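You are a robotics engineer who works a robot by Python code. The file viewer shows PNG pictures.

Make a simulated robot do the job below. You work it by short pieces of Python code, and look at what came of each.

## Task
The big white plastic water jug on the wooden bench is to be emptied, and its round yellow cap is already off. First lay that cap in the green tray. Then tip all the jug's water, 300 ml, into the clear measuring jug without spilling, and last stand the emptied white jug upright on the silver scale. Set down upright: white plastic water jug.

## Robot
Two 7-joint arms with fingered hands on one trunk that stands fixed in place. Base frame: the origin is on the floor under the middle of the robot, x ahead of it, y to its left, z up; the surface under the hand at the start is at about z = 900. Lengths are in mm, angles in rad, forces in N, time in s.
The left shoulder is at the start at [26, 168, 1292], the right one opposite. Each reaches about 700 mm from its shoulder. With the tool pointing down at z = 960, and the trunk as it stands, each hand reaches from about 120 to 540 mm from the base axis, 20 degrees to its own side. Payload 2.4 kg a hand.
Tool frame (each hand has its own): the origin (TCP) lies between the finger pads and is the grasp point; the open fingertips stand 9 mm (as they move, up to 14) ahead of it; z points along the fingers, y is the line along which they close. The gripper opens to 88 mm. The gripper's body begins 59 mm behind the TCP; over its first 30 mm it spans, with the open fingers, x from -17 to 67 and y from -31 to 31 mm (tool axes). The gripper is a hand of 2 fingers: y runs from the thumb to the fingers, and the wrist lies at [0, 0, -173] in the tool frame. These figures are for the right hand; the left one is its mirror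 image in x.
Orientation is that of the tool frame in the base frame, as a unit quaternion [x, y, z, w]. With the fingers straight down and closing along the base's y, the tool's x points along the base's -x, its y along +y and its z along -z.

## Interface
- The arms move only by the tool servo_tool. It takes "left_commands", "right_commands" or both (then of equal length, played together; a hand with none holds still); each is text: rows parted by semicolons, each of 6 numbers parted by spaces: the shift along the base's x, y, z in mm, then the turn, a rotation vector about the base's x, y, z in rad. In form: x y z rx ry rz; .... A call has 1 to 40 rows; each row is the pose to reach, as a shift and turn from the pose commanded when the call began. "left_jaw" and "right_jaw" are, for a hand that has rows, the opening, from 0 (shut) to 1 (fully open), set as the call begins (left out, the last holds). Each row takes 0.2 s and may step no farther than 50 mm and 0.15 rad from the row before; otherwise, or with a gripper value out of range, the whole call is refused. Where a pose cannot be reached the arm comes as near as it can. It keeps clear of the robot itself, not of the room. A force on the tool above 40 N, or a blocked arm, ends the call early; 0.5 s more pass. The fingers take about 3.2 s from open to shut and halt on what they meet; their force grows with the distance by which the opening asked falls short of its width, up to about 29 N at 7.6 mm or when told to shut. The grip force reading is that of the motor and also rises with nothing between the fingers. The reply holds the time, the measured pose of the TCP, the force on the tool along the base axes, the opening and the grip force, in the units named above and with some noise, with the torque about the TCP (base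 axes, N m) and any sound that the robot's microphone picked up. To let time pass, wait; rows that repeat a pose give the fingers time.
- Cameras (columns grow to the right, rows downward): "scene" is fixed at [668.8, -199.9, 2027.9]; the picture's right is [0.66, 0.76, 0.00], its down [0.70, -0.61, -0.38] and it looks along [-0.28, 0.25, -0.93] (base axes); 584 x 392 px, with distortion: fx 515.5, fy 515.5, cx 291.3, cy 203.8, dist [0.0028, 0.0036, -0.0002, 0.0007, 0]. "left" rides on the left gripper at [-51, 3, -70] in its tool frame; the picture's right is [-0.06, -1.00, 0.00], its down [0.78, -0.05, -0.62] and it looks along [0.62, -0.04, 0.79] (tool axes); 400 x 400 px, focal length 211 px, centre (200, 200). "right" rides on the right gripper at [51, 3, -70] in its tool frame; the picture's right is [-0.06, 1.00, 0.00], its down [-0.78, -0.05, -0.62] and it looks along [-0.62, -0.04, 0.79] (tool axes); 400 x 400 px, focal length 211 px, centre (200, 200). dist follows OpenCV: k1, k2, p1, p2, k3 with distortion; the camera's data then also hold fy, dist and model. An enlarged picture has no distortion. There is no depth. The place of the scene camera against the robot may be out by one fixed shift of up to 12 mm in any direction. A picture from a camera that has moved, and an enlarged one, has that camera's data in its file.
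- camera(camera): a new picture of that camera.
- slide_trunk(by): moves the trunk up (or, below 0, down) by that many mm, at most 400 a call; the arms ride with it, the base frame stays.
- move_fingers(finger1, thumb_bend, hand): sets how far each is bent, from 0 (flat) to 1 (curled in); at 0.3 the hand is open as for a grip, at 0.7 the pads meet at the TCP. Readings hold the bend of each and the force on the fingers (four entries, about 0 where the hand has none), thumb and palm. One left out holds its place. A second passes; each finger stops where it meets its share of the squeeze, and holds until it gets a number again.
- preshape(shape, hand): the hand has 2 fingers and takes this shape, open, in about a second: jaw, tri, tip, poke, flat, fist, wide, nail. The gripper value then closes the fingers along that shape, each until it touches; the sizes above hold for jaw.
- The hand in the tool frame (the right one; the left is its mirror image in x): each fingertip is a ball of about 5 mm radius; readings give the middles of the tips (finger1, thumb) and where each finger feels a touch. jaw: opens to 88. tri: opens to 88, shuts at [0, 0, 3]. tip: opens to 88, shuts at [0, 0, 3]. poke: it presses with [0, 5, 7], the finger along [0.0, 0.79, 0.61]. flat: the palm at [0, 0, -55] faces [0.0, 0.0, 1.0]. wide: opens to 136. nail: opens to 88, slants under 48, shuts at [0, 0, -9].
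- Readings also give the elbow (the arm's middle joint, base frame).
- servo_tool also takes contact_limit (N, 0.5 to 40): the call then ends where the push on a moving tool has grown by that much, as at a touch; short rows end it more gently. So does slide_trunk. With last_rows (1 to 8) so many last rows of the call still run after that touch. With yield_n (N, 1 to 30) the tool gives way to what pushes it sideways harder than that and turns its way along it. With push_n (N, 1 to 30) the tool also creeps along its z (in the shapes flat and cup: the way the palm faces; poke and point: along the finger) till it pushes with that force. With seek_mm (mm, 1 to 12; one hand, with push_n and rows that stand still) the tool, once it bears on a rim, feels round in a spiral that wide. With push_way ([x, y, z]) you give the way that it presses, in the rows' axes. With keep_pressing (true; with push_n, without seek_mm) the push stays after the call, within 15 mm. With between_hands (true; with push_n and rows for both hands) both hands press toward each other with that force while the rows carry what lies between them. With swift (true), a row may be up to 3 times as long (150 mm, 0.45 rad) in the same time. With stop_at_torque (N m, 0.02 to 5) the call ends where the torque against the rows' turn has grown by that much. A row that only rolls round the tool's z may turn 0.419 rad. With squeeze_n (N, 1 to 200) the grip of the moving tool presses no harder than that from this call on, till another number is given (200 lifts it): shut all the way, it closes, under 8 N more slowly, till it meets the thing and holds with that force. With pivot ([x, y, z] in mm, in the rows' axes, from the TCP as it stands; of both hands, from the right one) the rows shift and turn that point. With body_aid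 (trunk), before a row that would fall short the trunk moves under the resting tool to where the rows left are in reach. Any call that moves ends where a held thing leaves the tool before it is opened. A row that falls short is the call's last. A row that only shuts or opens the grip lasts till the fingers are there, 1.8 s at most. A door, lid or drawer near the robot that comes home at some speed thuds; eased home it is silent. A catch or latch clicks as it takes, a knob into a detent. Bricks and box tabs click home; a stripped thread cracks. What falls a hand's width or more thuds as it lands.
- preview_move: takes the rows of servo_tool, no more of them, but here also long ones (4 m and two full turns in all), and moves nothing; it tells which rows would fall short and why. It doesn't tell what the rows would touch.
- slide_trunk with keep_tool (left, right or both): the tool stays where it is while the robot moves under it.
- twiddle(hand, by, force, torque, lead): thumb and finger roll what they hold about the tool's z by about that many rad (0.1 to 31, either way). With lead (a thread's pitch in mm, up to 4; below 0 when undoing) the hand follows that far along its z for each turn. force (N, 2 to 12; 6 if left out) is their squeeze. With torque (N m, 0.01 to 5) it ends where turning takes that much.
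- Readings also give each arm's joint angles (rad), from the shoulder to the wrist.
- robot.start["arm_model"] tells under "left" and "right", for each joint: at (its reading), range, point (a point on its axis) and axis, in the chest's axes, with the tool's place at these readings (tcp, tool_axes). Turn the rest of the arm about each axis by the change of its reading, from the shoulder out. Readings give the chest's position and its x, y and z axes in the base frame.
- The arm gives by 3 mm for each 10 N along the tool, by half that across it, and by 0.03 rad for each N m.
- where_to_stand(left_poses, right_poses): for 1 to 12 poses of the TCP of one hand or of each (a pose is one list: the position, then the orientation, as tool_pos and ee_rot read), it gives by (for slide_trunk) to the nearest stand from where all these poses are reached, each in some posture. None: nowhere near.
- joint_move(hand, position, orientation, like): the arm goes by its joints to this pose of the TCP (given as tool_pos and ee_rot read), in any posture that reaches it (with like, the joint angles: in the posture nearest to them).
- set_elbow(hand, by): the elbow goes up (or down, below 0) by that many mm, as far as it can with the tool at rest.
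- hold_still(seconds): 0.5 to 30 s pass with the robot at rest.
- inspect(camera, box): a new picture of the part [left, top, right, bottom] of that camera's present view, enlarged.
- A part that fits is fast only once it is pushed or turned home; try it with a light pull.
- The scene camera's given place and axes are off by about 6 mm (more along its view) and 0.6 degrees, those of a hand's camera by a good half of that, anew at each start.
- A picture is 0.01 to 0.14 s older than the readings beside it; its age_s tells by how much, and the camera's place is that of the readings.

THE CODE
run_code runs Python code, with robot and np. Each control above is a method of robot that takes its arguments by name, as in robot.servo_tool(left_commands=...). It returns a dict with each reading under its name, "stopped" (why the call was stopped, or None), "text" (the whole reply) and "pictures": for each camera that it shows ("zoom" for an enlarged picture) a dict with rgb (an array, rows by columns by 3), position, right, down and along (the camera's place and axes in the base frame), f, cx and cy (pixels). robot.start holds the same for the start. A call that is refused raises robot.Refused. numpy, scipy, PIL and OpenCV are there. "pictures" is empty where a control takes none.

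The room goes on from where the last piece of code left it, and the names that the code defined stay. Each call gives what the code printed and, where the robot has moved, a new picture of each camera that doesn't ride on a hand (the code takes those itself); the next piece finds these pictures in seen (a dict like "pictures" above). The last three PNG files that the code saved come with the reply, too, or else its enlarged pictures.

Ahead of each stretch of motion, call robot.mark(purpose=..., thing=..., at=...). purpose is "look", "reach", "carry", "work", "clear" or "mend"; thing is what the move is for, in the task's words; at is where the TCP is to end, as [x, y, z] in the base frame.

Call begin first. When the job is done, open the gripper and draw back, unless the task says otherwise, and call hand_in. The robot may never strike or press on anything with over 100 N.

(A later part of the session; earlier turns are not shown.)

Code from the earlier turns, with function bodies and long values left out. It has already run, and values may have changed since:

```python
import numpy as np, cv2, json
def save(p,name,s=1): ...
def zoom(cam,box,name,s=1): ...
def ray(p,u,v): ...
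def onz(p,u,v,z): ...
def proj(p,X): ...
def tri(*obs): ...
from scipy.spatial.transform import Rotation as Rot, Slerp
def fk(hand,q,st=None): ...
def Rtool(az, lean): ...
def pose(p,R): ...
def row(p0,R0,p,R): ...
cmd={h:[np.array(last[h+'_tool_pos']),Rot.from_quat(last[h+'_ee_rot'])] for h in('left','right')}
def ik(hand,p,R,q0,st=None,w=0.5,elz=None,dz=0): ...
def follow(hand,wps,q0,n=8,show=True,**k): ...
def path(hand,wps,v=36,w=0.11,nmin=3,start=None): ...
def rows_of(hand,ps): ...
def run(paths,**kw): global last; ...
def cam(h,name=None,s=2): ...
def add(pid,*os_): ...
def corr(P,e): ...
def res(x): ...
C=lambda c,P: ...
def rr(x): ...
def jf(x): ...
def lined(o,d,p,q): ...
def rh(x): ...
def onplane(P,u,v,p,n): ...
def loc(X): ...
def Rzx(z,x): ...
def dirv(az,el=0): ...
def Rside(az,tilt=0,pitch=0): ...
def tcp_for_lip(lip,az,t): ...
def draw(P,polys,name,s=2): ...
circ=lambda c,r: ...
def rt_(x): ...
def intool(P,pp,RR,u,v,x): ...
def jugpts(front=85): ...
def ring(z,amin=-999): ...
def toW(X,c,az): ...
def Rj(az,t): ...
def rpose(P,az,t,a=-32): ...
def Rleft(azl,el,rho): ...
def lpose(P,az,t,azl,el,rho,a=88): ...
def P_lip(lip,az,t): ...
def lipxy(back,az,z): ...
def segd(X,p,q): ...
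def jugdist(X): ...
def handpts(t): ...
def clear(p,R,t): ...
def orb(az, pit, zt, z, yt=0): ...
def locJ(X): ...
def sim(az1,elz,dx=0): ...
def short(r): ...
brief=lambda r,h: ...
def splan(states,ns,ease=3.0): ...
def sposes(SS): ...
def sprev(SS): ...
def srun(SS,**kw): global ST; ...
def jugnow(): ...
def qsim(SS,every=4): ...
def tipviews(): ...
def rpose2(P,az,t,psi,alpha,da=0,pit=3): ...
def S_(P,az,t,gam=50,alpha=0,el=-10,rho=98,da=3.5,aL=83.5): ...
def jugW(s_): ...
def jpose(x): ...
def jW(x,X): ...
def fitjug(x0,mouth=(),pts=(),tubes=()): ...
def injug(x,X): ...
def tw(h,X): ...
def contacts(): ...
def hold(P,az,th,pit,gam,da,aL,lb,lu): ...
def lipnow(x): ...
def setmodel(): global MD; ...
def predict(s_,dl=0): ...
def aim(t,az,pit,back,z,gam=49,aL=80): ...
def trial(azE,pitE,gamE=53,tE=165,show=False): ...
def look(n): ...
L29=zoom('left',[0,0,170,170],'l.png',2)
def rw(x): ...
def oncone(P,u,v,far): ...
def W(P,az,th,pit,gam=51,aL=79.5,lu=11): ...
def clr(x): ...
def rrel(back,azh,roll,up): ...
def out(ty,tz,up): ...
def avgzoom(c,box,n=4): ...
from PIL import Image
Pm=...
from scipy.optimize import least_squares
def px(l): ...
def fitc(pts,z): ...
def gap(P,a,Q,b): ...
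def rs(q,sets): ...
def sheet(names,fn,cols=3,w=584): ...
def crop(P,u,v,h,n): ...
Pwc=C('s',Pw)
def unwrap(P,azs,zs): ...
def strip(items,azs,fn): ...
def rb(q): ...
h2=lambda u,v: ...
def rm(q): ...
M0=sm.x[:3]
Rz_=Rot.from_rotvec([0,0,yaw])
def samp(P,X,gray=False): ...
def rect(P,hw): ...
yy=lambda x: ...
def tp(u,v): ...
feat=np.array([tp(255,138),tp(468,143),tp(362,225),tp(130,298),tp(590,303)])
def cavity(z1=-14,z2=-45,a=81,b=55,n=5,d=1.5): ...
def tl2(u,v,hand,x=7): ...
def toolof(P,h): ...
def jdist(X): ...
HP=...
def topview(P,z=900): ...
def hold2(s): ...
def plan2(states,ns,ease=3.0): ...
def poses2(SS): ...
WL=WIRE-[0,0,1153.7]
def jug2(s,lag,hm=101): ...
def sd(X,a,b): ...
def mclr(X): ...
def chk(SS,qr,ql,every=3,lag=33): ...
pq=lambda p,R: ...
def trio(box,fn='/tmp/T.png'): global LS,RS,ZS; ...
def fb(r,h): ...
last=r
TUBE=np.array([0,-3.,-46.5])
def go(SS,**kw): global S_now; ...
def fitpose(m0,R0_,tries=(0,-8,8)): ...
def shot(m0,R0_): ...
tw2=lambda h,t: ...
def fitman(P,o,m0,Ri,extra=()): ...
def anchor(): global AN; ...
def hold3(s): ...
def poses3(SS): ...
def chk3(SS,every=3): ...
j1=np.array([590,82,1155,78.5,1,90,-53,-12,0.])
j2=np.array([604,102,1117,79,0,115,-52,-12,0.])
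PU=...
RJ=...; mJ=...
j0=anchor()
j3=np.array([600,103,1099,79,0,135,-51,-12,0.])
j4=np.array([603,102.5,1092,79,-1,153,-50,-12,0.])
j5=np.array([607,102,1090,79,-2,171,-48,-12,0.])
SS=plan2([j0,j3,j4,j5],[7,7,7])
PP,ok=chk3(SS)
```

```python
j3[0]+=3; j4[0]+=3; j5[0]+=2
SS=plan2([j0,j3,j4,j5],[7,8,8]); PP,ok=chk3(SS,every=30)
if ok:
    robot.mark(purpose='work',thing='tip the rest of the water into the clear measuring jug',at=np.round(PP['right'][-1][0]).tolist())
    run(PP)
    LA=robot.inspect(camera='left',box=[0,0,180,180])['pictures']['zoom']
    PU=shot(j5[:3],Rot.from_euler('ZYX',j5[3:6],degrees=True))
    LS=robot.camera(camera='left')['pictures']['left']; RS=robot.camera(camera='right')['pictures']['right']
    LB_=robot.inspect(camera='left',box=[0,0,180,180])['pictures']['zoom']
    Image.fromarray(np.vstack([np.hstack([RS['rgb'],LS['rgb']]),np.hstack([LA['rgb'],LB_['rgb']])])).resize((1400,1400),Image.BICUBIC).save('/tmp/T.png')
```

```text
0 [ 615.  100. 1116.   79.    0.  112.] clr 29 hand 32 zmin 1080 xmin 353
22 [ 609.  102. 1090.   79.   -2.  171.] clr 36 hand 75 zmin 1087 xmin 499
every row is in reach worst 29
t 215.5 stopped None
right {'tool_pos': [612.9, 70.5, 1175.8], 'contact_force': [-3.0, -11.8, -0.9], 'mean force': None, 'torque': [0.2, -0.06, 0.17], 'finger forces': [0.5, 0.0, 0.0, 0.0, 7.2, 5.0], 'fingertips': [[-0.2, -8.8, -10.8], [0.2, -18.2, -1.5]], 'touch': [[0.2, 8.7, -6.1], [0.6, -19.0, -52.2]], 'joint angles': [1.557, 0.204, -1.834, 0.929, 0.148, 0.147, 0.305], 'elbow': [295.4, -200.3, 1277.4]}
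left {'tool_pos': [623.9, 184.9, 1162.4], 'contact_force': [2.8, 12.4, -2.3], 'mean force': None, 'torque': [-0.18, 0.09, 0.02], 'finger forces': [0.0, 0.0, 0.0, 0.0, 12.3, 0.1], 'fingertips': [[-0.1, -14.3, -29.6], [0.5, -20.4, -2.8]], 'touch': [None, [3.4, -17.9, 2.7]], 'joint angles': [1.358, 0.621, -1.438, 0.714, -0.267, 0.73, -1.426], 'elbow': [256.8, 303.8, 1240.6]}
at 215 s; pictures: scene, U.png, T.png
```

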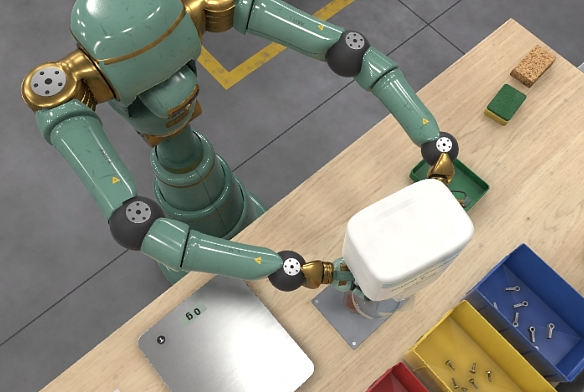

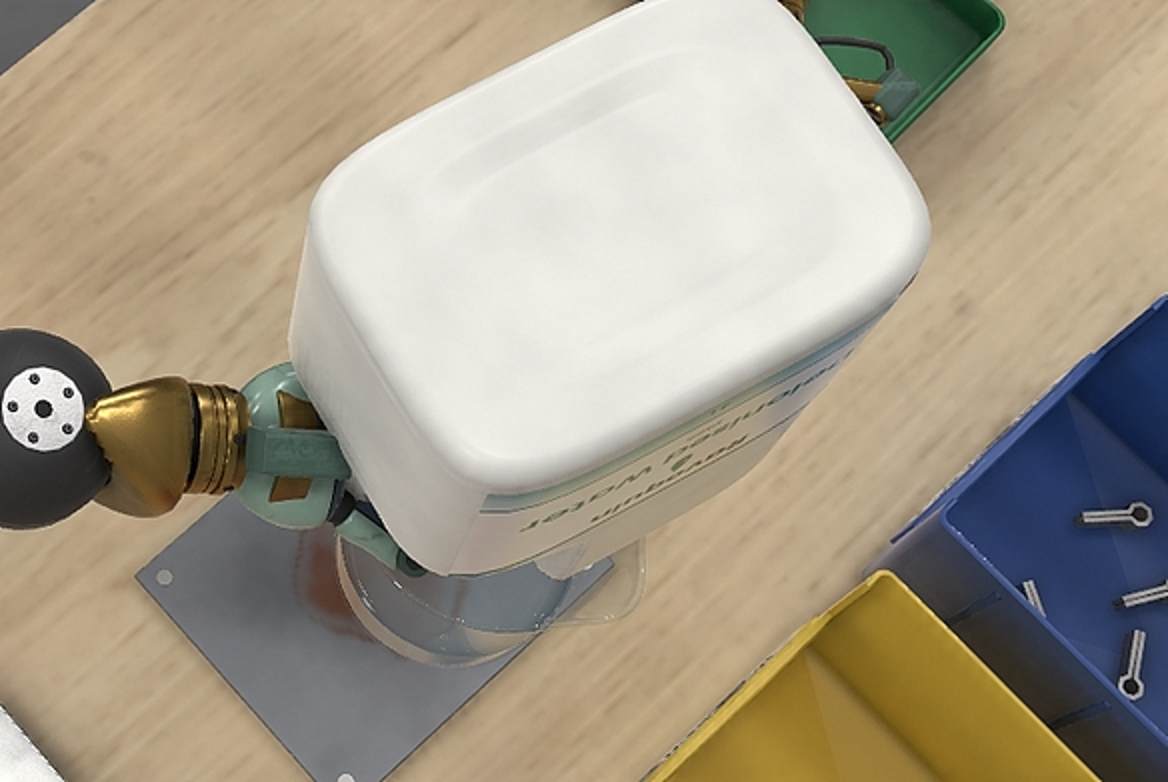

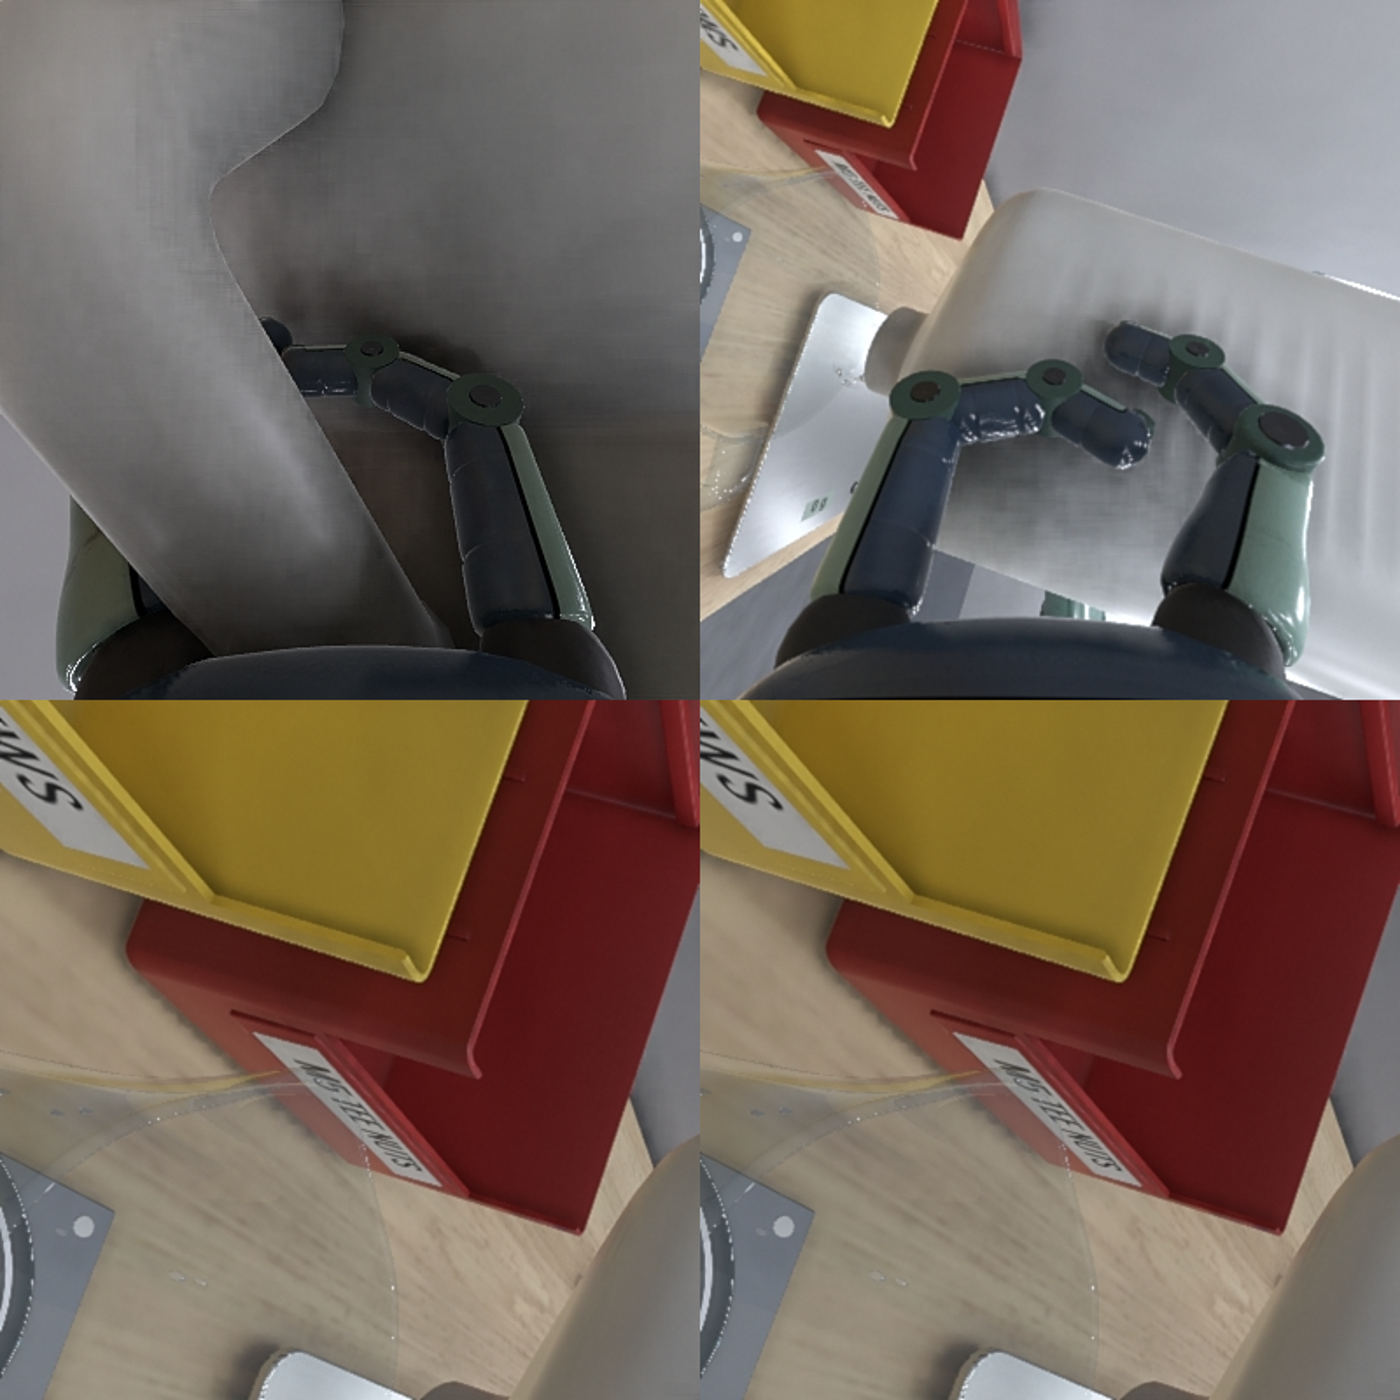

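```python
mI,RI=fitman(PU,[(737,442),(600,515),(683,460),(845,358),(527,527),None],j5[:3],Rot.from_euler('ZYX',j5[3:6],degrees=True))
LC_=robot.inspect(camera='left',box=[0,100,150,250])['pictures']['zoom']
ZC=robot.inspect(camera='scene',box=[345,270,415,330])['pictures']['zoom']
S=Image.new('RGB',(1750,780)); S.paste(Image.fromarray(LC_['rgb']).resize((700,700),Image.BICUBIC),(0,0)); S.paste(Image.fromarray(ZC['rgb']).resize((1050,703),Image.BICUBIC),(700,0)); S.save('/tmp/T.png')
strip([('now',C('l',LC_)),('L29',C('l',L29))],np.arange(-170,-10,0.2),'/tmp/G7.png')
strip([('now',C('s',ZC)),('before',C('s',Pm))],np.arange(-130,70,0.25),'/tmp/G6.png')
```

```text
[ 0.7 -0.6 -0.9  0.3 -1.1  1.7  0.4 -0.7  0.7 -0.5 -0.6 -0. ]
mouth [ 605.5  107.7 1085.7] az/pit/roll [ 76.4  -2.8 178.8] tilt 176.9 psi -158 ring [ -71.1   -0.1 -103.7] ltip [ 85.2   4.2 -92.9]
at 215 s; pictures: T.png, G7.png, G6.png
```

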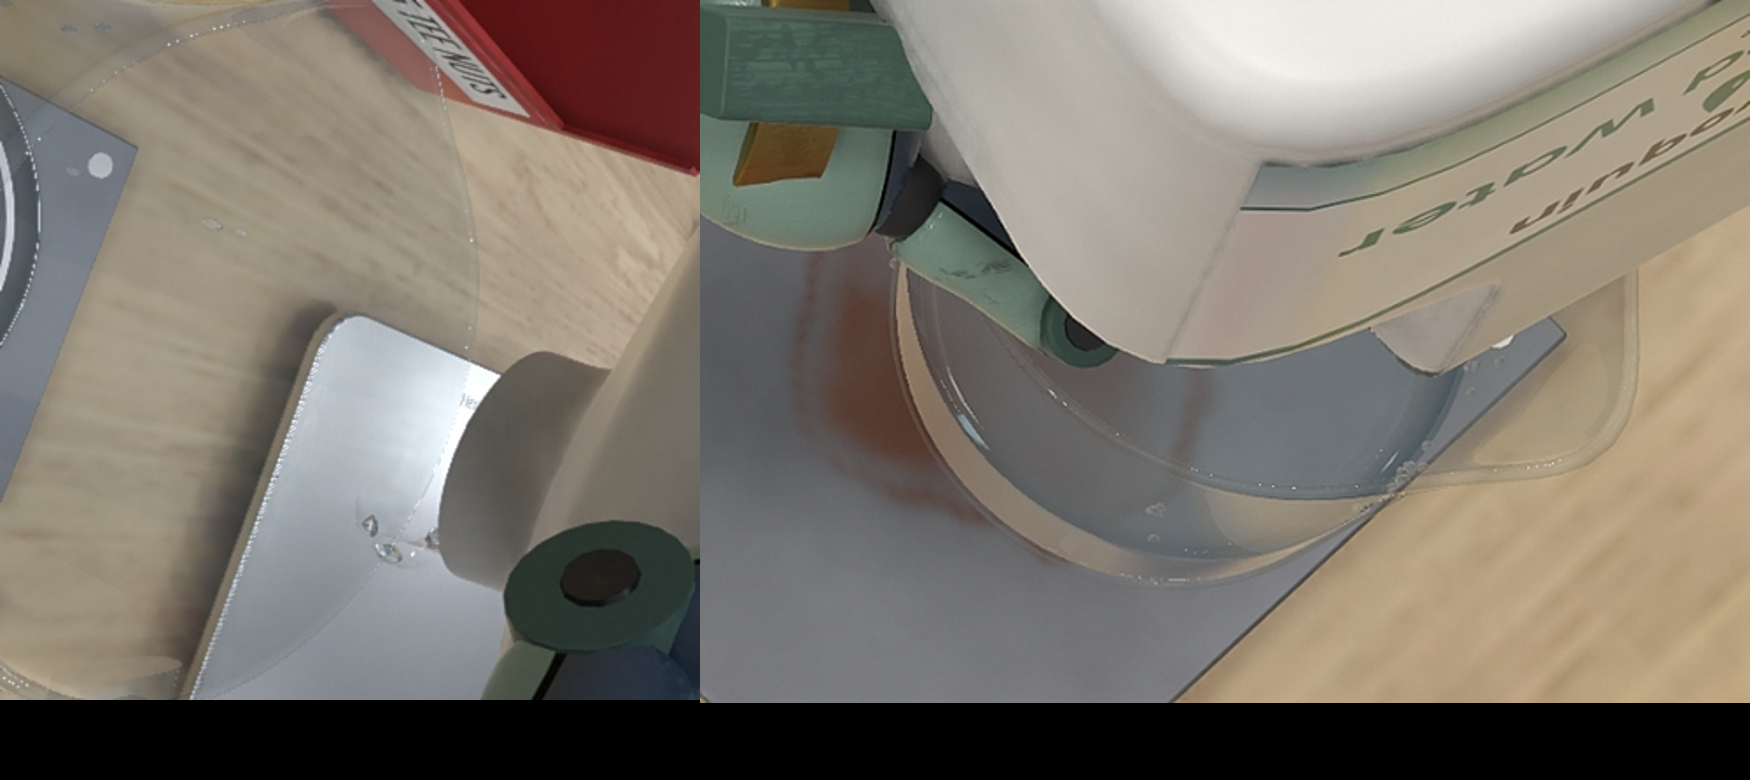

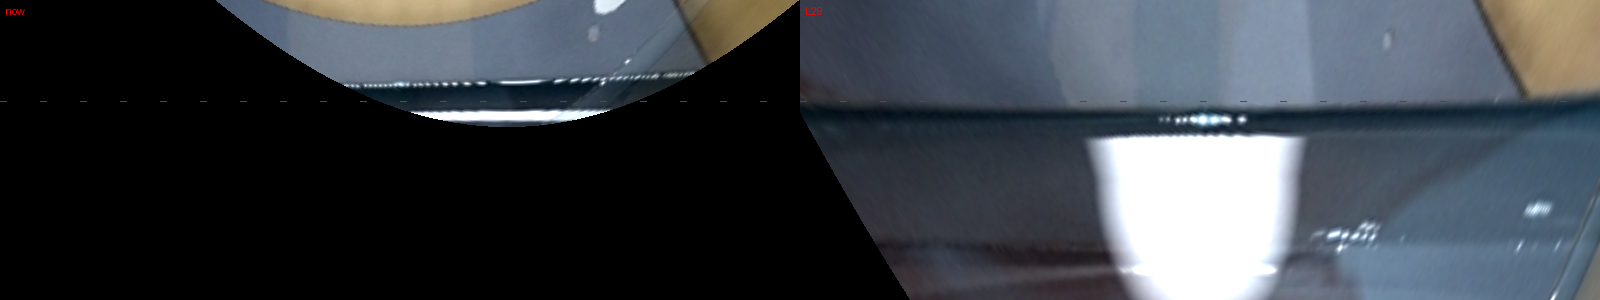

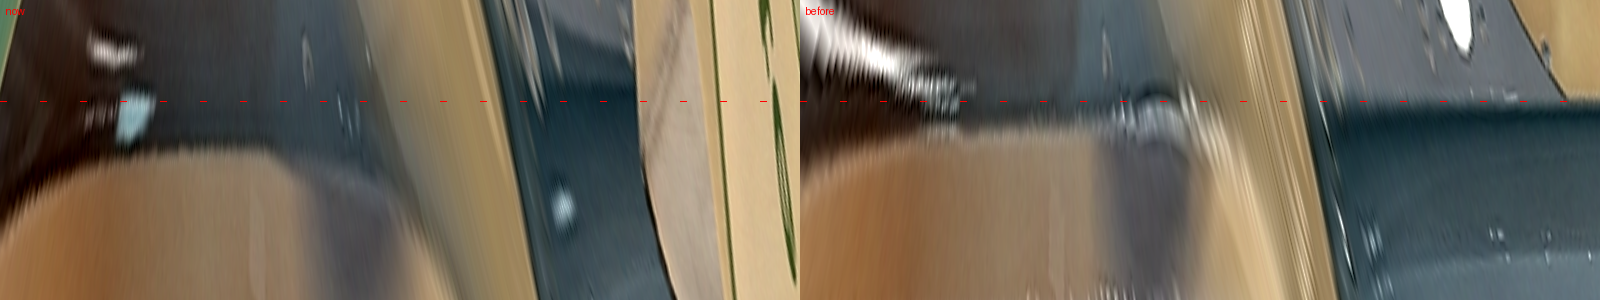

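```python
mJ,RJ=mI,RI; j0=anchor(); print(j0)
KS=[j0,[603,104,1098,77,-1,148,-50,-12,0],[606,100,1122,77,0,116,-52,-12,0],[590,80,1162,76.5,0,92,-53,-12,0],[540,0,1200,74,0,66,-55,-12,0],[503,-125,1244,62,0,33,-62,-15,0],[486,-224,1216,51,0,5,-67,-20,0]]
SS=plan2(KS,[6,6,5,6,7,7]); PP,ok=chk3(SS,every=4)
if ok:
    r=robot.hold_still(seconds=1.5); print({k:v for k,v in r.items() if 'force' in k})
    robot.mark(purpose='carry',thing='emptied white jug to the silver scale',at=np.round(PP['right'][-1][0]).tolist())
    run(PP)
    trio([125,265,305,385])
```

```text
[ 605.456  107.718 1085.731   76.391   -2.839  178.844  -48.     -12.
    0.   ]
0 [ 605.  108. 1086.   76.   -3.  178.] clr 34 hand 75 zmin 1085 xmin 521
4 [ 603.  105. 1092.   77.   -2.  159.] clr 34 hand 73 zmin 1085 xmin 448
8 [ 604.  103. 1105.   77.   -1.  136.] clr 39 hand 55 zmin 1090 xmin 379
12 [ 606.   99. 1125.   77.    0.  113.] clr 39 hand 43 zmin 1090 xmin 344
16 [ 591.   81. 1161.   77.    0.   93.] clr 53 hand 62 zmin 1104 xmin 327
20 [ 555.   28. 1189.   75.    0.   74.] clr 56 hand 92 zmin 1063 xmin 289
24 [ 524.  -44. 1220.   71.    0.   54.] clr 60 hand 132 zmin 1025 xmin 278
28 [ 503. -124. 1244.   62.    0.   33.] clr 94 hand 190 zmin 1003 xmin 306
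32 [ 491. -188. 1235.   55.    0.   15.] clr 142 hand 246 zmin 978 xmin 350
36 [ 486. -224. 1216.   51.    0.    5.] clr 185 hand 281 zmin 962 xmin 379
every row is in reach worst 33
{'left_contact_force': [2.9, 12.1, -1.7], 'left_mean force': [3.04, 12.17, -2.21], 'left_grasp_force': 6.5, 'left_finger forces': [0.1, 0.1, 0.0, 0.0, 12.8, 0.0], 'right_contact_force': [-3.5, -12.3, 0.2], 'right_mean force': [-3.15, -12.53, -0.76], 'right_grasp_force': 6.4, 'right_finger forces': [0.6, 0.0, 0.1, 0.0, 7.3, 5.0]}
t 224.7 stopped None
right {'tool_pos': [448.7, -234.4, 1125.8], 'contact_force': [-7.3, -8.5, -2.4], 'mean force': None, 'torque': [-0.03, 0.06, -0.15], 'finger forces': [0.5, 0.0, 0.0, 0.0, 5.7, 4.8], 'fingertips': [[-0.2, -8.8, -10.8], [0.2, -18.2, -1.5]], 'touch': [[0.1, 8.7, -7.2], [1.0, -18.8, -52.7]], 'joint angles': [0.585, 0.456, 0.148, 0.899, -0.946, 1.712, -2.677], 'elbow': [176.3, -289.8, 1107.8]}
left {'tool_pos': [525.8, -150.0, 1102.5], 'contact_force': [5.6, 8.1, -0.7], 'mean force': None, 'torque': [-0.15, 0.16, 0.07], 'finger forces': [0.0, 0.0, 0.0, 0.1, 10.4, 0.0], 'fingertips': [[-0.1, -14.3, -29.6], [0.0, -21.4, -2.2]], 'touch': [None, [2.9, -21.2, 2.7]], 'joint angles': [1.415, 0.129, -1.789, 1.042, -0.316, 0.215, -1.222], 'elbow': [292.1, 177.2, 1237.7]}
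at 225 s; pictures: scene, T.png
```

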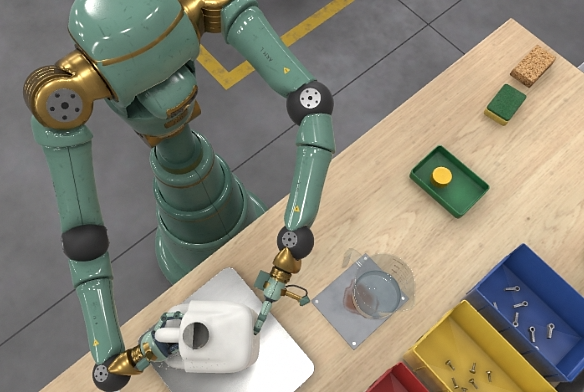

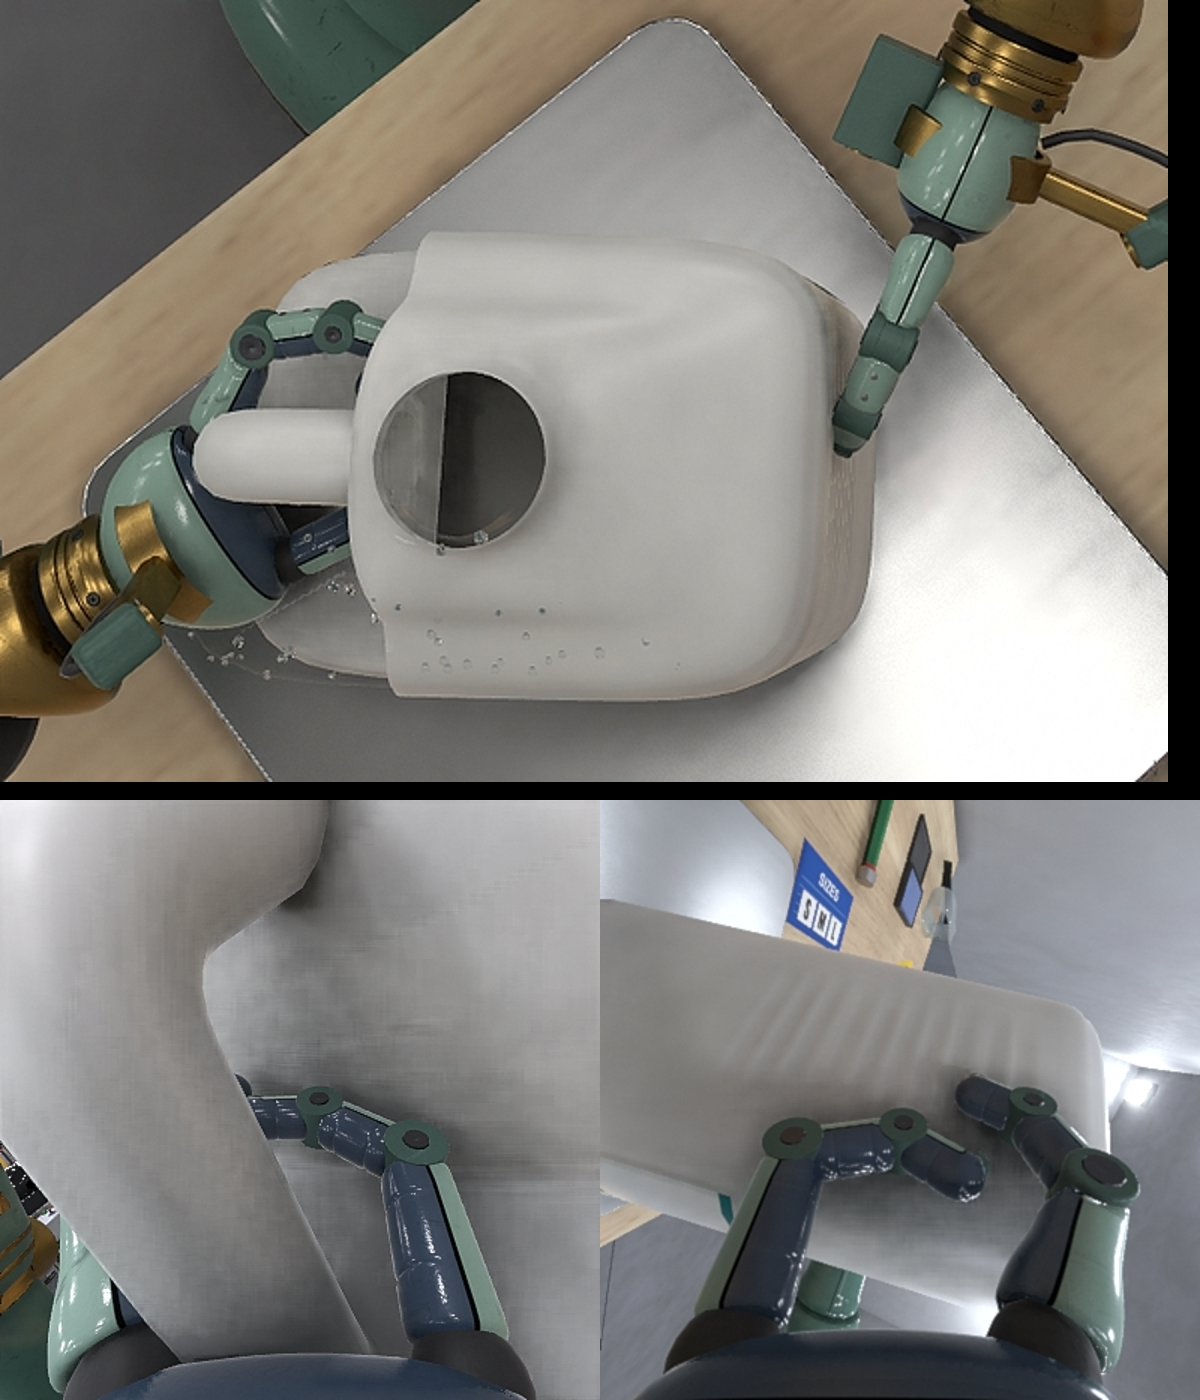

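```python
ZSc=C('s',ZS); LSc=C('l',LS)
def pj(P,X):
    d=np.atleast_2d(X)-P['position']; w=d@P['along']; return np.c_[P['cx']+P['f']*(d@P['right'])/w,P['cy']+P['f']*(d@P['down'])/w]
def rd(P,u,v):
    d=P['along']+P['right']*(u-P['cx'])/P['f']+P['down']*(v-P['cy'])/P['f']; return d/np.linalg.norm(d)
T_=np.linspace(0,2*np.pi,1440); MCIR=np.c_[21.24*np.cos(T_),21.24*np.sin(T_),0*T_]
mo=[h2(*p) for p in [(466,372),(525,397),(547,456),(520,522),(456,549),(398,524),(373,463),(402,396)]]
cA=Rz_.inv().apply(onz(Pwc,*h2(553,16),M0[2]-55)-M0); print(cA)
l3=lambda u,v:((u-600+.5)/1.5-.5,(v-800+.5)/1.5-.5)
nL=np.cross(rd(LSc,*l3(680,913)),rd(LSc,*l3(1020,993))); nL/=np.linalg.norm(nL)
def fu(q):
    R=Rot.from_euler('ZYX',q[3:],degrees=True); Wd=lambda X:q[:3]+R.apply(X); o=[]
    U=pj(ZSc,Wd(MCIR)); c=U.mean(0)
    for p in mo:
        k=np.argmin(np.linalg.norm(U-p,axis=1)); o.append(np.linalg.norm(p-c)-np.linalg.norm(U[k]-c))
    a,b=pj(ZSc,Wd([[-27,40,-118.6],[-27,-40,-118.6]])); n=np.array([-(b-a)[1],(b-a)[0]]); n/=np.linalg.norm(n)
    o+=[np.dot(np.array(h2(*p))-a,n) for p in((447,376),(438,545))]
    o+=list((pj(ZSc,Wd([cA,cA*[1,-1,1]]))-[h2(424,233),h2(396,696)]).ravel()*0.5)
    o.append(np.degrees(np.dot(R.apply([0,0,1]),nL)))
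    rg=R.inv().apply(tw2('right',TUBE)-q[:3]); o+=list((rg-[-69,0.5,-98])/[2,1.5,8])
    return np.array(o)
s=least_squares(fu,[484,-224,1214,50,0,0]); print(s.x,np.round(s.fun,1))
mJ=s.x[:3]; RJ=Rot.from_euler('ZYX',s.x[3:],degrees=True)
print(RJ.inv().apply(tw2('right',TUBE)-mJ),RJ.inv().apply(tw2('left',last['left_fingertips'][1])-mJ))
S0c=C('s',robot.start['pictures']['scene']); print([np.round(onz(S0c,u/2,v/2,923)) for u,v in((465,532),(632,737),(274,685),(322,680))])
```

```text
[-23.451  57.678 -55.   ]
[ 486.105 -232.912 1208.516   48.933   -0.458    6.665] [-1.1 -0.3 -0.3 -0.2 -0.5 -0.7 -0.  -0.1  0.1  0.2 -0.5  1.2  0.1  0.4
  0.1  0.9 -1.5  0.2]
[-67.233  -1.784 -96.501] [ 88.413   8.37  -87.652]
[array([354., -93., 923.]), array([639., -98., 923.]), array([ 353., -348.,  923.]), array([ 382., -307.,  923.])]
at 225 s; pictures: none, as the robot has not moved
```

```python
j0=anchor(); print(j0)
jm=np.array([484,-223,1186,50,0,1,-67,-21,0]); je=np.array([484,-222.5,1172,50,0,0.7,-67,-22,0])
SS=plan2([j0,jm,je],[4,4],ease=2); PP,ok=chk3(SS,every=2)
if ok:
    robot.mark(purpose='carry',thing='emptied white jug onto the silver scale',at=np.round(PP['right'][-1][0]).tolist())
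    run(PP,contact_limit=6)
    trio([125,265,305,385])
```

```text
[ 486.105 -232.912 1208.516   48.933   -0.458    6.665  -67.     -20.
    0.   ]
0 [ 486. -232. 1206.   49.   -0.    6.] clr 188 hand 280 zmin 951 xmin 377
2 [ 484. -225. 1192.   50.   -0.    2.] clr 188 hand 275 zmin 941 xmin 387
4 [ 484. -223. 1181.   50.    0.    1.] clr 188 hand 273 zmin 930 xmin 391
6 [ 484. -223. 1173.   50.    0.    1.] clr 188 hand 273 zmin 922 xmin 391
7 [ 484. -223. 1172.   50.    0.    1.] clr 188 hand 273 zmin 922 xmin 391
every row is in reach worst 188
t 227.1 stopped stopped in row 8 (right hand): the force on the tool changed by as much as was asked; the commanded pose now lies on the row's line, as far along as the tool got
right {'tool_pos': [455.2, -232.8, 1092.8], 'contact_force': [-2.1, -1.8, 0.0], 'mean force': None, 'torque': [-0.1, 0.06, -0.07], 'finger forces': [0.1, 0.1, 0.0, 0.1, 2.7, 1.2], 'fingertips': [[0.6, -8.8, -12.0], [0.2, -18.2, -1.5]], 'touch': [None, [0.9, -17.6, -52.1]], 'joint angles': [0.733, 0.461, 0.063, 0.564, -1.035, 1.843, -2.948], 'elbow': [203.1, -292.0, 1128.4]}
left {'tool_pos': [526.5, -144.1, 1068.0], 'contact_force': [1.2, 3.4, 0.8], 'mean force': None, 'torque': [-0.04, 0.04, 0.02], 'finger forces': [0.1, 0.1, 0.0, 0.1, 2.8, 0.0], 'fingertips': [[-0.1, -14.3, -29.6], [0.7, -24.7, -0.9]], 'touch': [None, [2.5, -25.3, 4.0]], 'joint angles': [1.34, 0.099, -1.787, 0.935, -0.227, 0.267, -1.37], 'elbow': [287.7, 167.9, 1216.5]}
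["stopped in row 8 (right hand): the force on the tool changed by as much as was asked; the commanded pose now lies on the row's line, as far along as the tool got"]
at 227 s; pictures: scene, T.png
```

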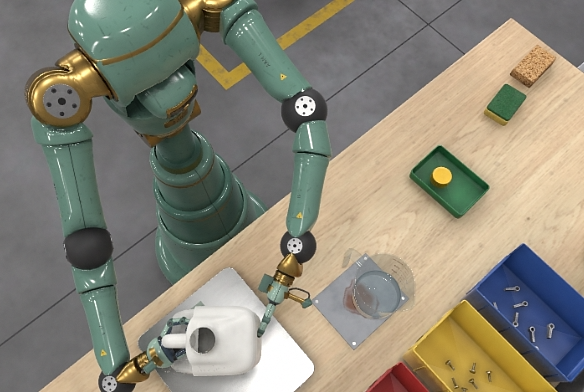

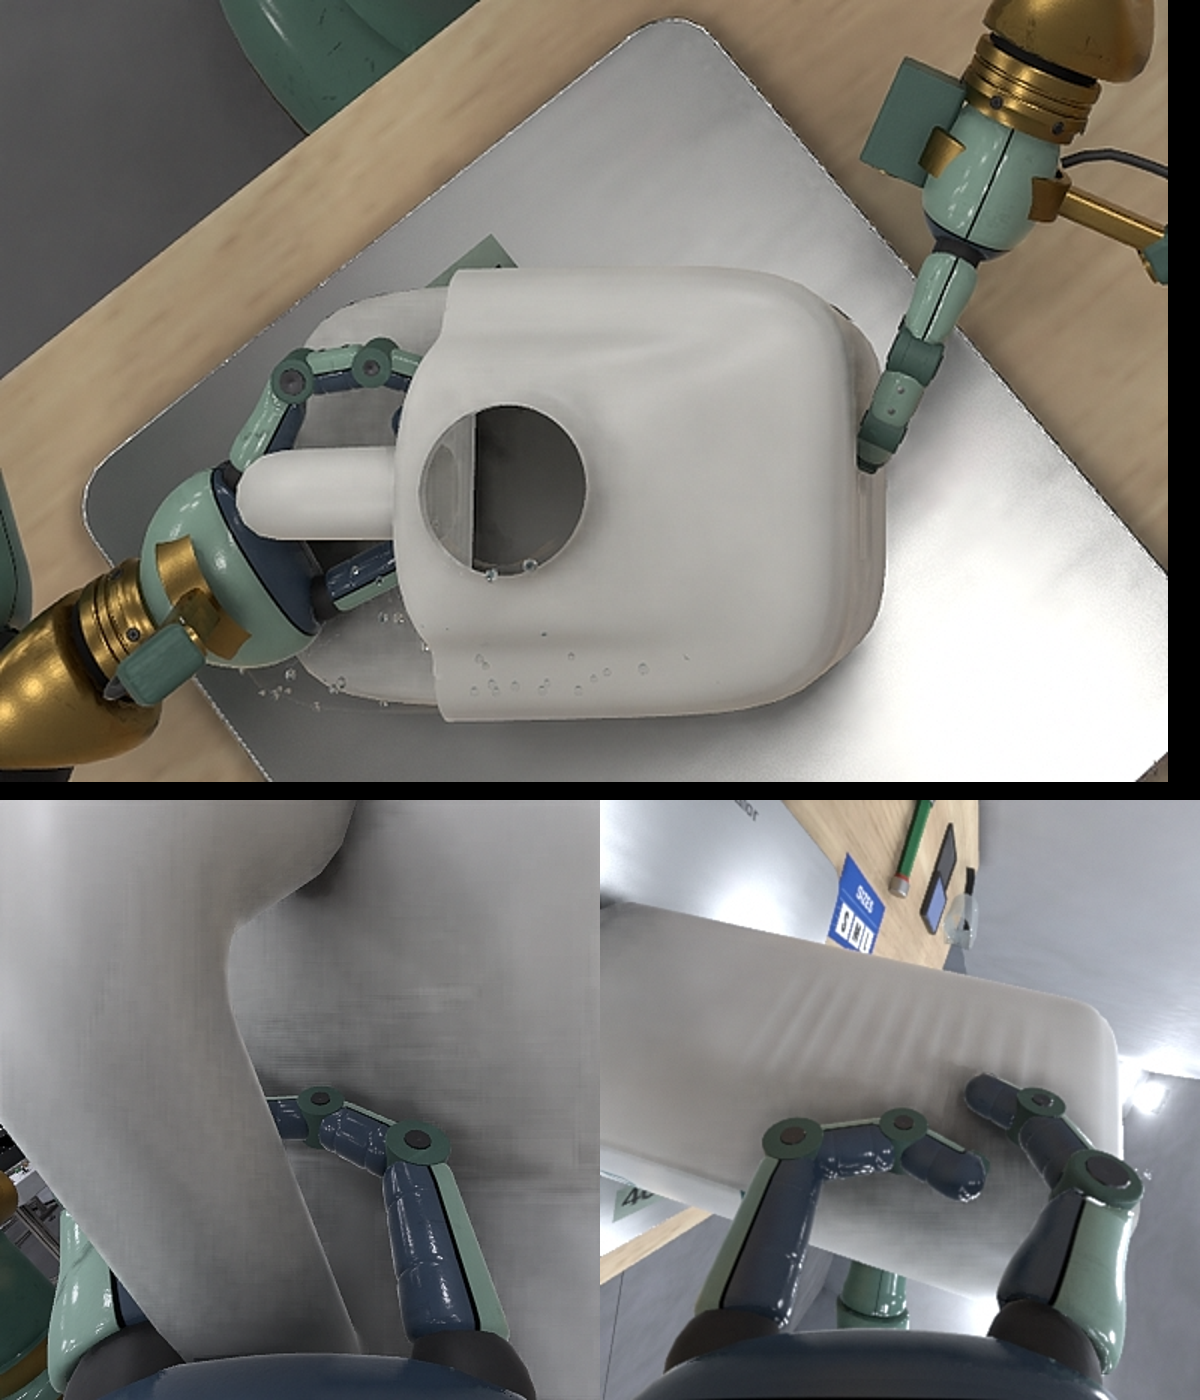

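```python
ZSc=C('s',ZS); LSc=C('l',LS)
mo=[h2(*p) for p in [(508,404),(566,429),(588,487),(561,551),(499,577),(442,552),(419,494),(446,429)]]
nL=np.cross(rd(LSc,*l3(680,913)),rd(LSc,*l3(1020,987))); nL/=np.linalg.norm(nL)
def fu(q):
    R=Rot.from_euler('ZYX',q[3:],degrees=True); Wd=lambda X:q[:3]+R.apply(X); o=[]
    U=pj(ZSc,Wd(MCIR)); c=U.mean(0)
    for p in mo:
        k=np.argmin(np.linalg.norm(U-p,axis=1)); o.append(np.linalg.norm(p-c)-np.linalg.norm(U[k]-c))
    a,b=pj(ZSc,Wd([[-27,40,-118.6],[-27,-40,-118.6]])); n=np.array([-(b-a)[1],(b-a)[0]]); n/=np.linalg.norm(n)
    o+=[np.dot(np.array(h2(*p))-a,n) for p in((476,414),(471,568))]
    o+=list((pj(ZSc,Wd([cA,cA*[1,-1,1]]))-[h2(453,271),h2(442,720)]).ravel()*0.5)
    o.append(np.degrees(np.dot(R.apply([0,0,1]),nL)))
    rg=R.inv().apply(tw2('right',TUBE)-q[:3]); o+=list((rg-[-70,0.5,-97])/[2,1.5,8])
    return np.array(o)
s=least_squares(fu,[484,-224,1175,50,0,0]); print(s.x,np.round(s.fun,1))
mJ=s.x[:3]; RJ=Rot.from_euler('ZYX',s.x[3:],degrees=True)
print(RJ.inv().apply(tw2('right',TUBE)-mJ),'bottom',mJ+RJ.apply([0,0,-250]),tw2('right',TUBE))
print(cmd)
```

```text
[ 492.788 -230.448 1179.889   50.791    0.277    6.599] [-0.8 -0.4 -0.2 -0.3 -0.4 -0.4 -0.2 -0.2 -0.3  0.6 -0.1  1.   0.1  0.7
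  0.6  1.8 -1.8 -0.3]
[-66.349  -2.151 -99.369] bottom [ 469.765 -213.217  931.548] [ 443.35  -276.36  1081.254]
{'left': [array([ 526.5, -144.1, 1068. ]), Rotation.from_matrix(array([[-0.887, -0.276,  0.37 ],
                            [-0.442,  0.272, -0.855],
                            [ 0.135, -0.922, -0.364]]))], 'right': [array([ 455.2, -232.8, 1092.8]), Rotation.from_matrix(array([[ 0.289,  0.937,  0.194],
                            [-0.318, -0.098,  0.943],
                            [ 0.903, -0.334,  0.27 ]]))]}
at 227 s; pictures: none, as the robot has not moved
```

```python
az_=50.8; sh=15.5*dirv(az_+90)+[0,0,-4.5]
pr0,Rr0=cmd['right']; pl0,Rl0=cmd['left']
PLr=[];PLl=[]
for f_ in (0.15,0.45,0.8,1.0):
    PLr.append((pr0+sh*f_,Rr0)); PLl.append((pl0+sh*f_+f_*1.0*dirv(az_),Rl0))
hC=pr0+sh+Rr0.apply(TUBE)-1.0*dirv(az_)
Ro=Rzx(dirv(az_+6,-3),[0,0,1])*Rot.from_euler('z',13,degrees=True); sl=Slerp([0,1],Rot.concatenate([Rr0,Ro])); n=8
for k in range(1,n+1):
    s=k/n; s=s*s*(3-2*s); R=sl(s); w_=1-(1-s)**1.5
    PLr.append((hC-R.apply(TUBE*(1-w_)+np.array([0,-4,-32.5])*w_),R))
PLl+=path('left',[(PLl[-1][0]+16*dirv(az_)+[0,8,6],Rl0),(np.array([495,-40,1125.]),Rleft(-62,-18,98))],nmin=n,start=PLl[-1])
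print(len(PLl),len(PLr),[np.round(p).tolist() for p,R in PLl])
t=robot.preview_move(left_commands=rows_of('left',PLl),right_commands=rows_of('right',PLr))['text']; print(t.split('\n')[0])
if t.startswith('every') and len(PLl)==len(PLr):
    robot.mark(purpose='clear',thing='emptied white jug on the silver scale',at=np.round(PLr[-1][0]).tolist())
    run({'left':PLl,'right':PLr})
    trio([125,265,305,385])
```

```text
12 12 [[525.0, -143.0, 1067.0], [521.0, -139.0, 1066.0], [517.0, -136.0, 1064.0], [515.0, -134.0, 1064.0], [517.0, -130.0, 1064.0], [524.0, -119.0, 1067.0], [525.0, -103.0, 1074.0], [523.0, -84.0, 1085.0], [517.0, -66.0, 1099.0], [507.0, -51.0, 1112.0], [499.0, -43.0, 1122.0], [495.0, -40.0, 1125.0]]
every row is in reach
t 228.9 stopped stopped in row 7 (right hand): the held thing left the tool; the commanded pose is now the measured one
right {'tool_pos': [445.3, -228.9, 1085.3], 'contact_force': [0.3, -0.2, -0.2], 'mean force': None, 'torque': [-0.01, -0.01, 0.04], 'finger forces': [0.1, 0.0, 0.1, 0.1, 0.0, 0.0], 'fingertips': [[0.0, -8.9, -11.4], [0.2, -16.4, -0.4]], 'touch': None, 'joint angles': [0.511, 0.471, 0.119, 0.934, -1.042, 1.642, -2.861], 'elbow': [162.1, -292.7, 1095.6]}
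left {'tool_pos': [524.7, -105.8, 1074.9], 'contact_force': [-0.4, 0.8, 0.3], 'mean force': None, 'torque': [-0.01, -0.01, -0.01], 'finger forces': [0.1, 0.0, 0.1, 0.0, 0.0, 0.1], 'fingertips': [[-0.1, -14.3, -29.6], [0.7, -24.7, -0.9]], 'touch': None, 'joint angles': [1.356, 0.248, -1.78, 1.1, -0.244, 0.244, -1.374], 'elbow': [284.2, 207.8, 1222.8]}
['stopped in row 7 (right hand): the held thing left the tool; the commanded pose is now the measured one']
at 229 s; pictures: scene, T.png
```

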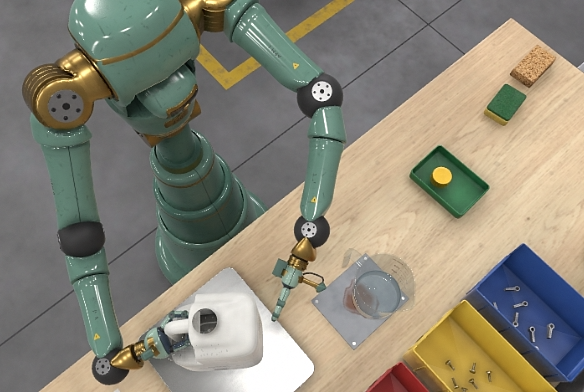

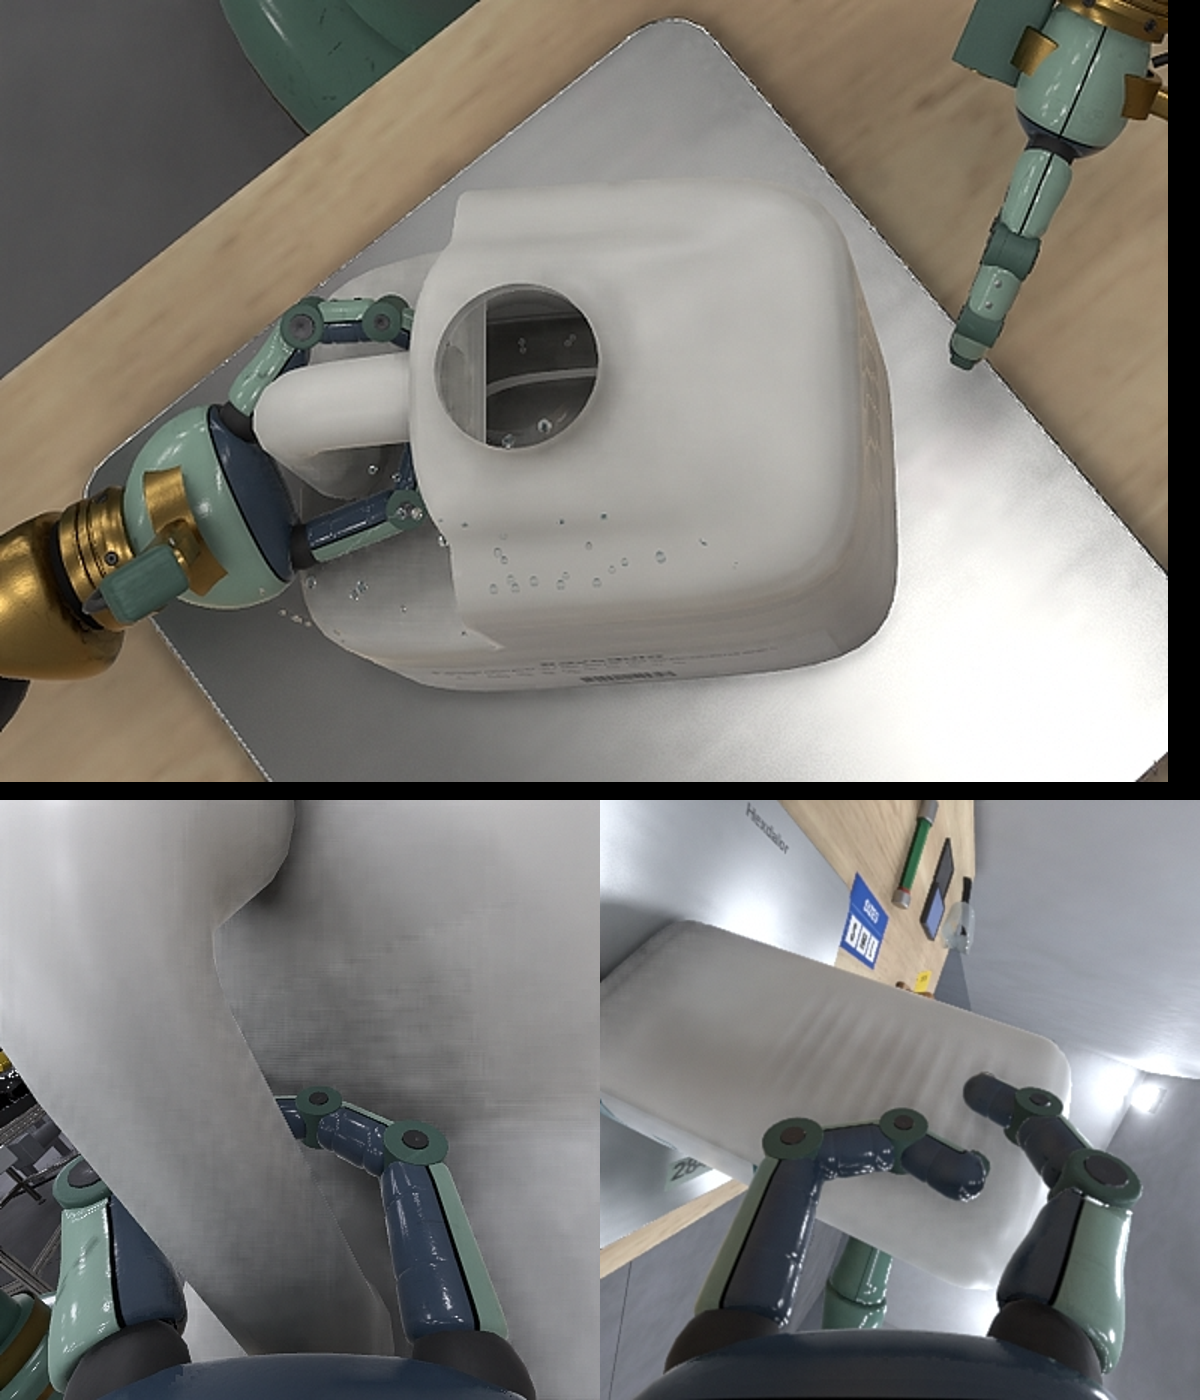

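```python
ZSc=C('s',ZS); M1=onz(ZSc,*h2(519,367),1173.6)
a,b=onz(ZSc,*h2(484,293),1055),onz(ZSc,*h2(486,442),1055); az_=np.degrees(np.arctan2(*(a-b)[1::-1]))-90; print(M1,az_)
hC=M1-71*dirv(az_)+[0,0,-98]; pr0,Rr0=cmd['right']; t0=Rr0.inv().apply(hC-pr0); print(hC,t0)
Ro=Rzx(dirv(az_+6,-3),[0,0,1])*Rot.from_euler('z',13,degrees=True); sl=Slerp([0,1],Rot.concatenate([Rr0,Ro])); n=7
PLr=[]
for k in range(1,n+1):
    s=k/n; s=s*s*(3-2*s); R=sl(s); w_=1-(1-s)**1.5
    PLr.append((hC-R.apply(t0*(1-w_)+np.array([0,-4.5,-32.])*w_),R))
PLl=path('left',[(np.array([490,-30,1135.]),Rleft(-62,-18,98))],nmin=n)
t=robot.preview_move(left_commands=rows_of('left',PLl),right_commands=rows_of('right',PLr))['text']; print(t.split('\n')[0])
if t.startswith('every') and abs(az_-50)<5 and np.linalg.norm(t0-[0,-4,-42])<8:
    robot.mark(purpose='clear',thing='emptied white jug on the silver scale',at=np.round(PLr[-1][0]).tolist())
    run({'left':PLl,'right':PLr})
    r=robot.move_fingers(finger1=0.48,thumb_bend=0.42,hand='right'); last=r; fb(r,'right')
    trio([125,265,305,385])
```

```text
[ 469.58  -209.231 1173.6  ] 53.81040649984894
[ 427.657 -266.533 1075.6  ] [ -3.776  -4.728 -42.249]
every row is in reach
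t 230.8 stopped None
right {'tool_pos': [446.7, -241.6, 1073.1], 'contact_force': [0.5, 0.3, 0.0], 'mean force': None, 'torque': [-0.06, 0.01, 0.02], 'finger forces': [0.0, 0.0, 0.0, 0.0, 0.1, 0.0], 'fingertips': [[0.0, -8.9, -11.4], [0.2, -16.4, -0.4]], 'touch': None, 'joint angles': [0.318, 0.532, 0.159, 1.281, -1.199, 1.332, -2.794], 'elbow': [119.9, -310.6, 1080.1]}
left {'tool_pos': [490.8, -28.3, 1135.1], 'contact_force': [-0.2, 0.0, -0.5], 'mean force': None, 'torque': [0.02, -0.01, 0.01], 'finger forces': [0.1, 0.0, 0.1, 0.0, 0.0, 0.0], 'fingertips': [[-0.1, -14.3, -29.6], [0.7, -24.7, -0.9]], 'touch': None, 'joint angles': [1.506, 0.621, -1.826, 1.611, -0.243, 0.063, -1.302], 'elbow': [258.3, 301.3, 1268.4]}
right {'bend': [0.42, 0.43], 'fingertips': [[-0.1, 37.1, 2.3], [-0.1, -36.2, 3.2]], 'finger forces': [10.4, 0.1, 0.0, 0.0, 0.0, 0.1], 'touch': [[-3.1, 38.7, 7.9], None], 'contact_force': [-3.6, -1.8, 8.4], 'grasp_force': 5.1, 'shape': 'fingers'}
at 232 s; pictures: scene, T.png
```

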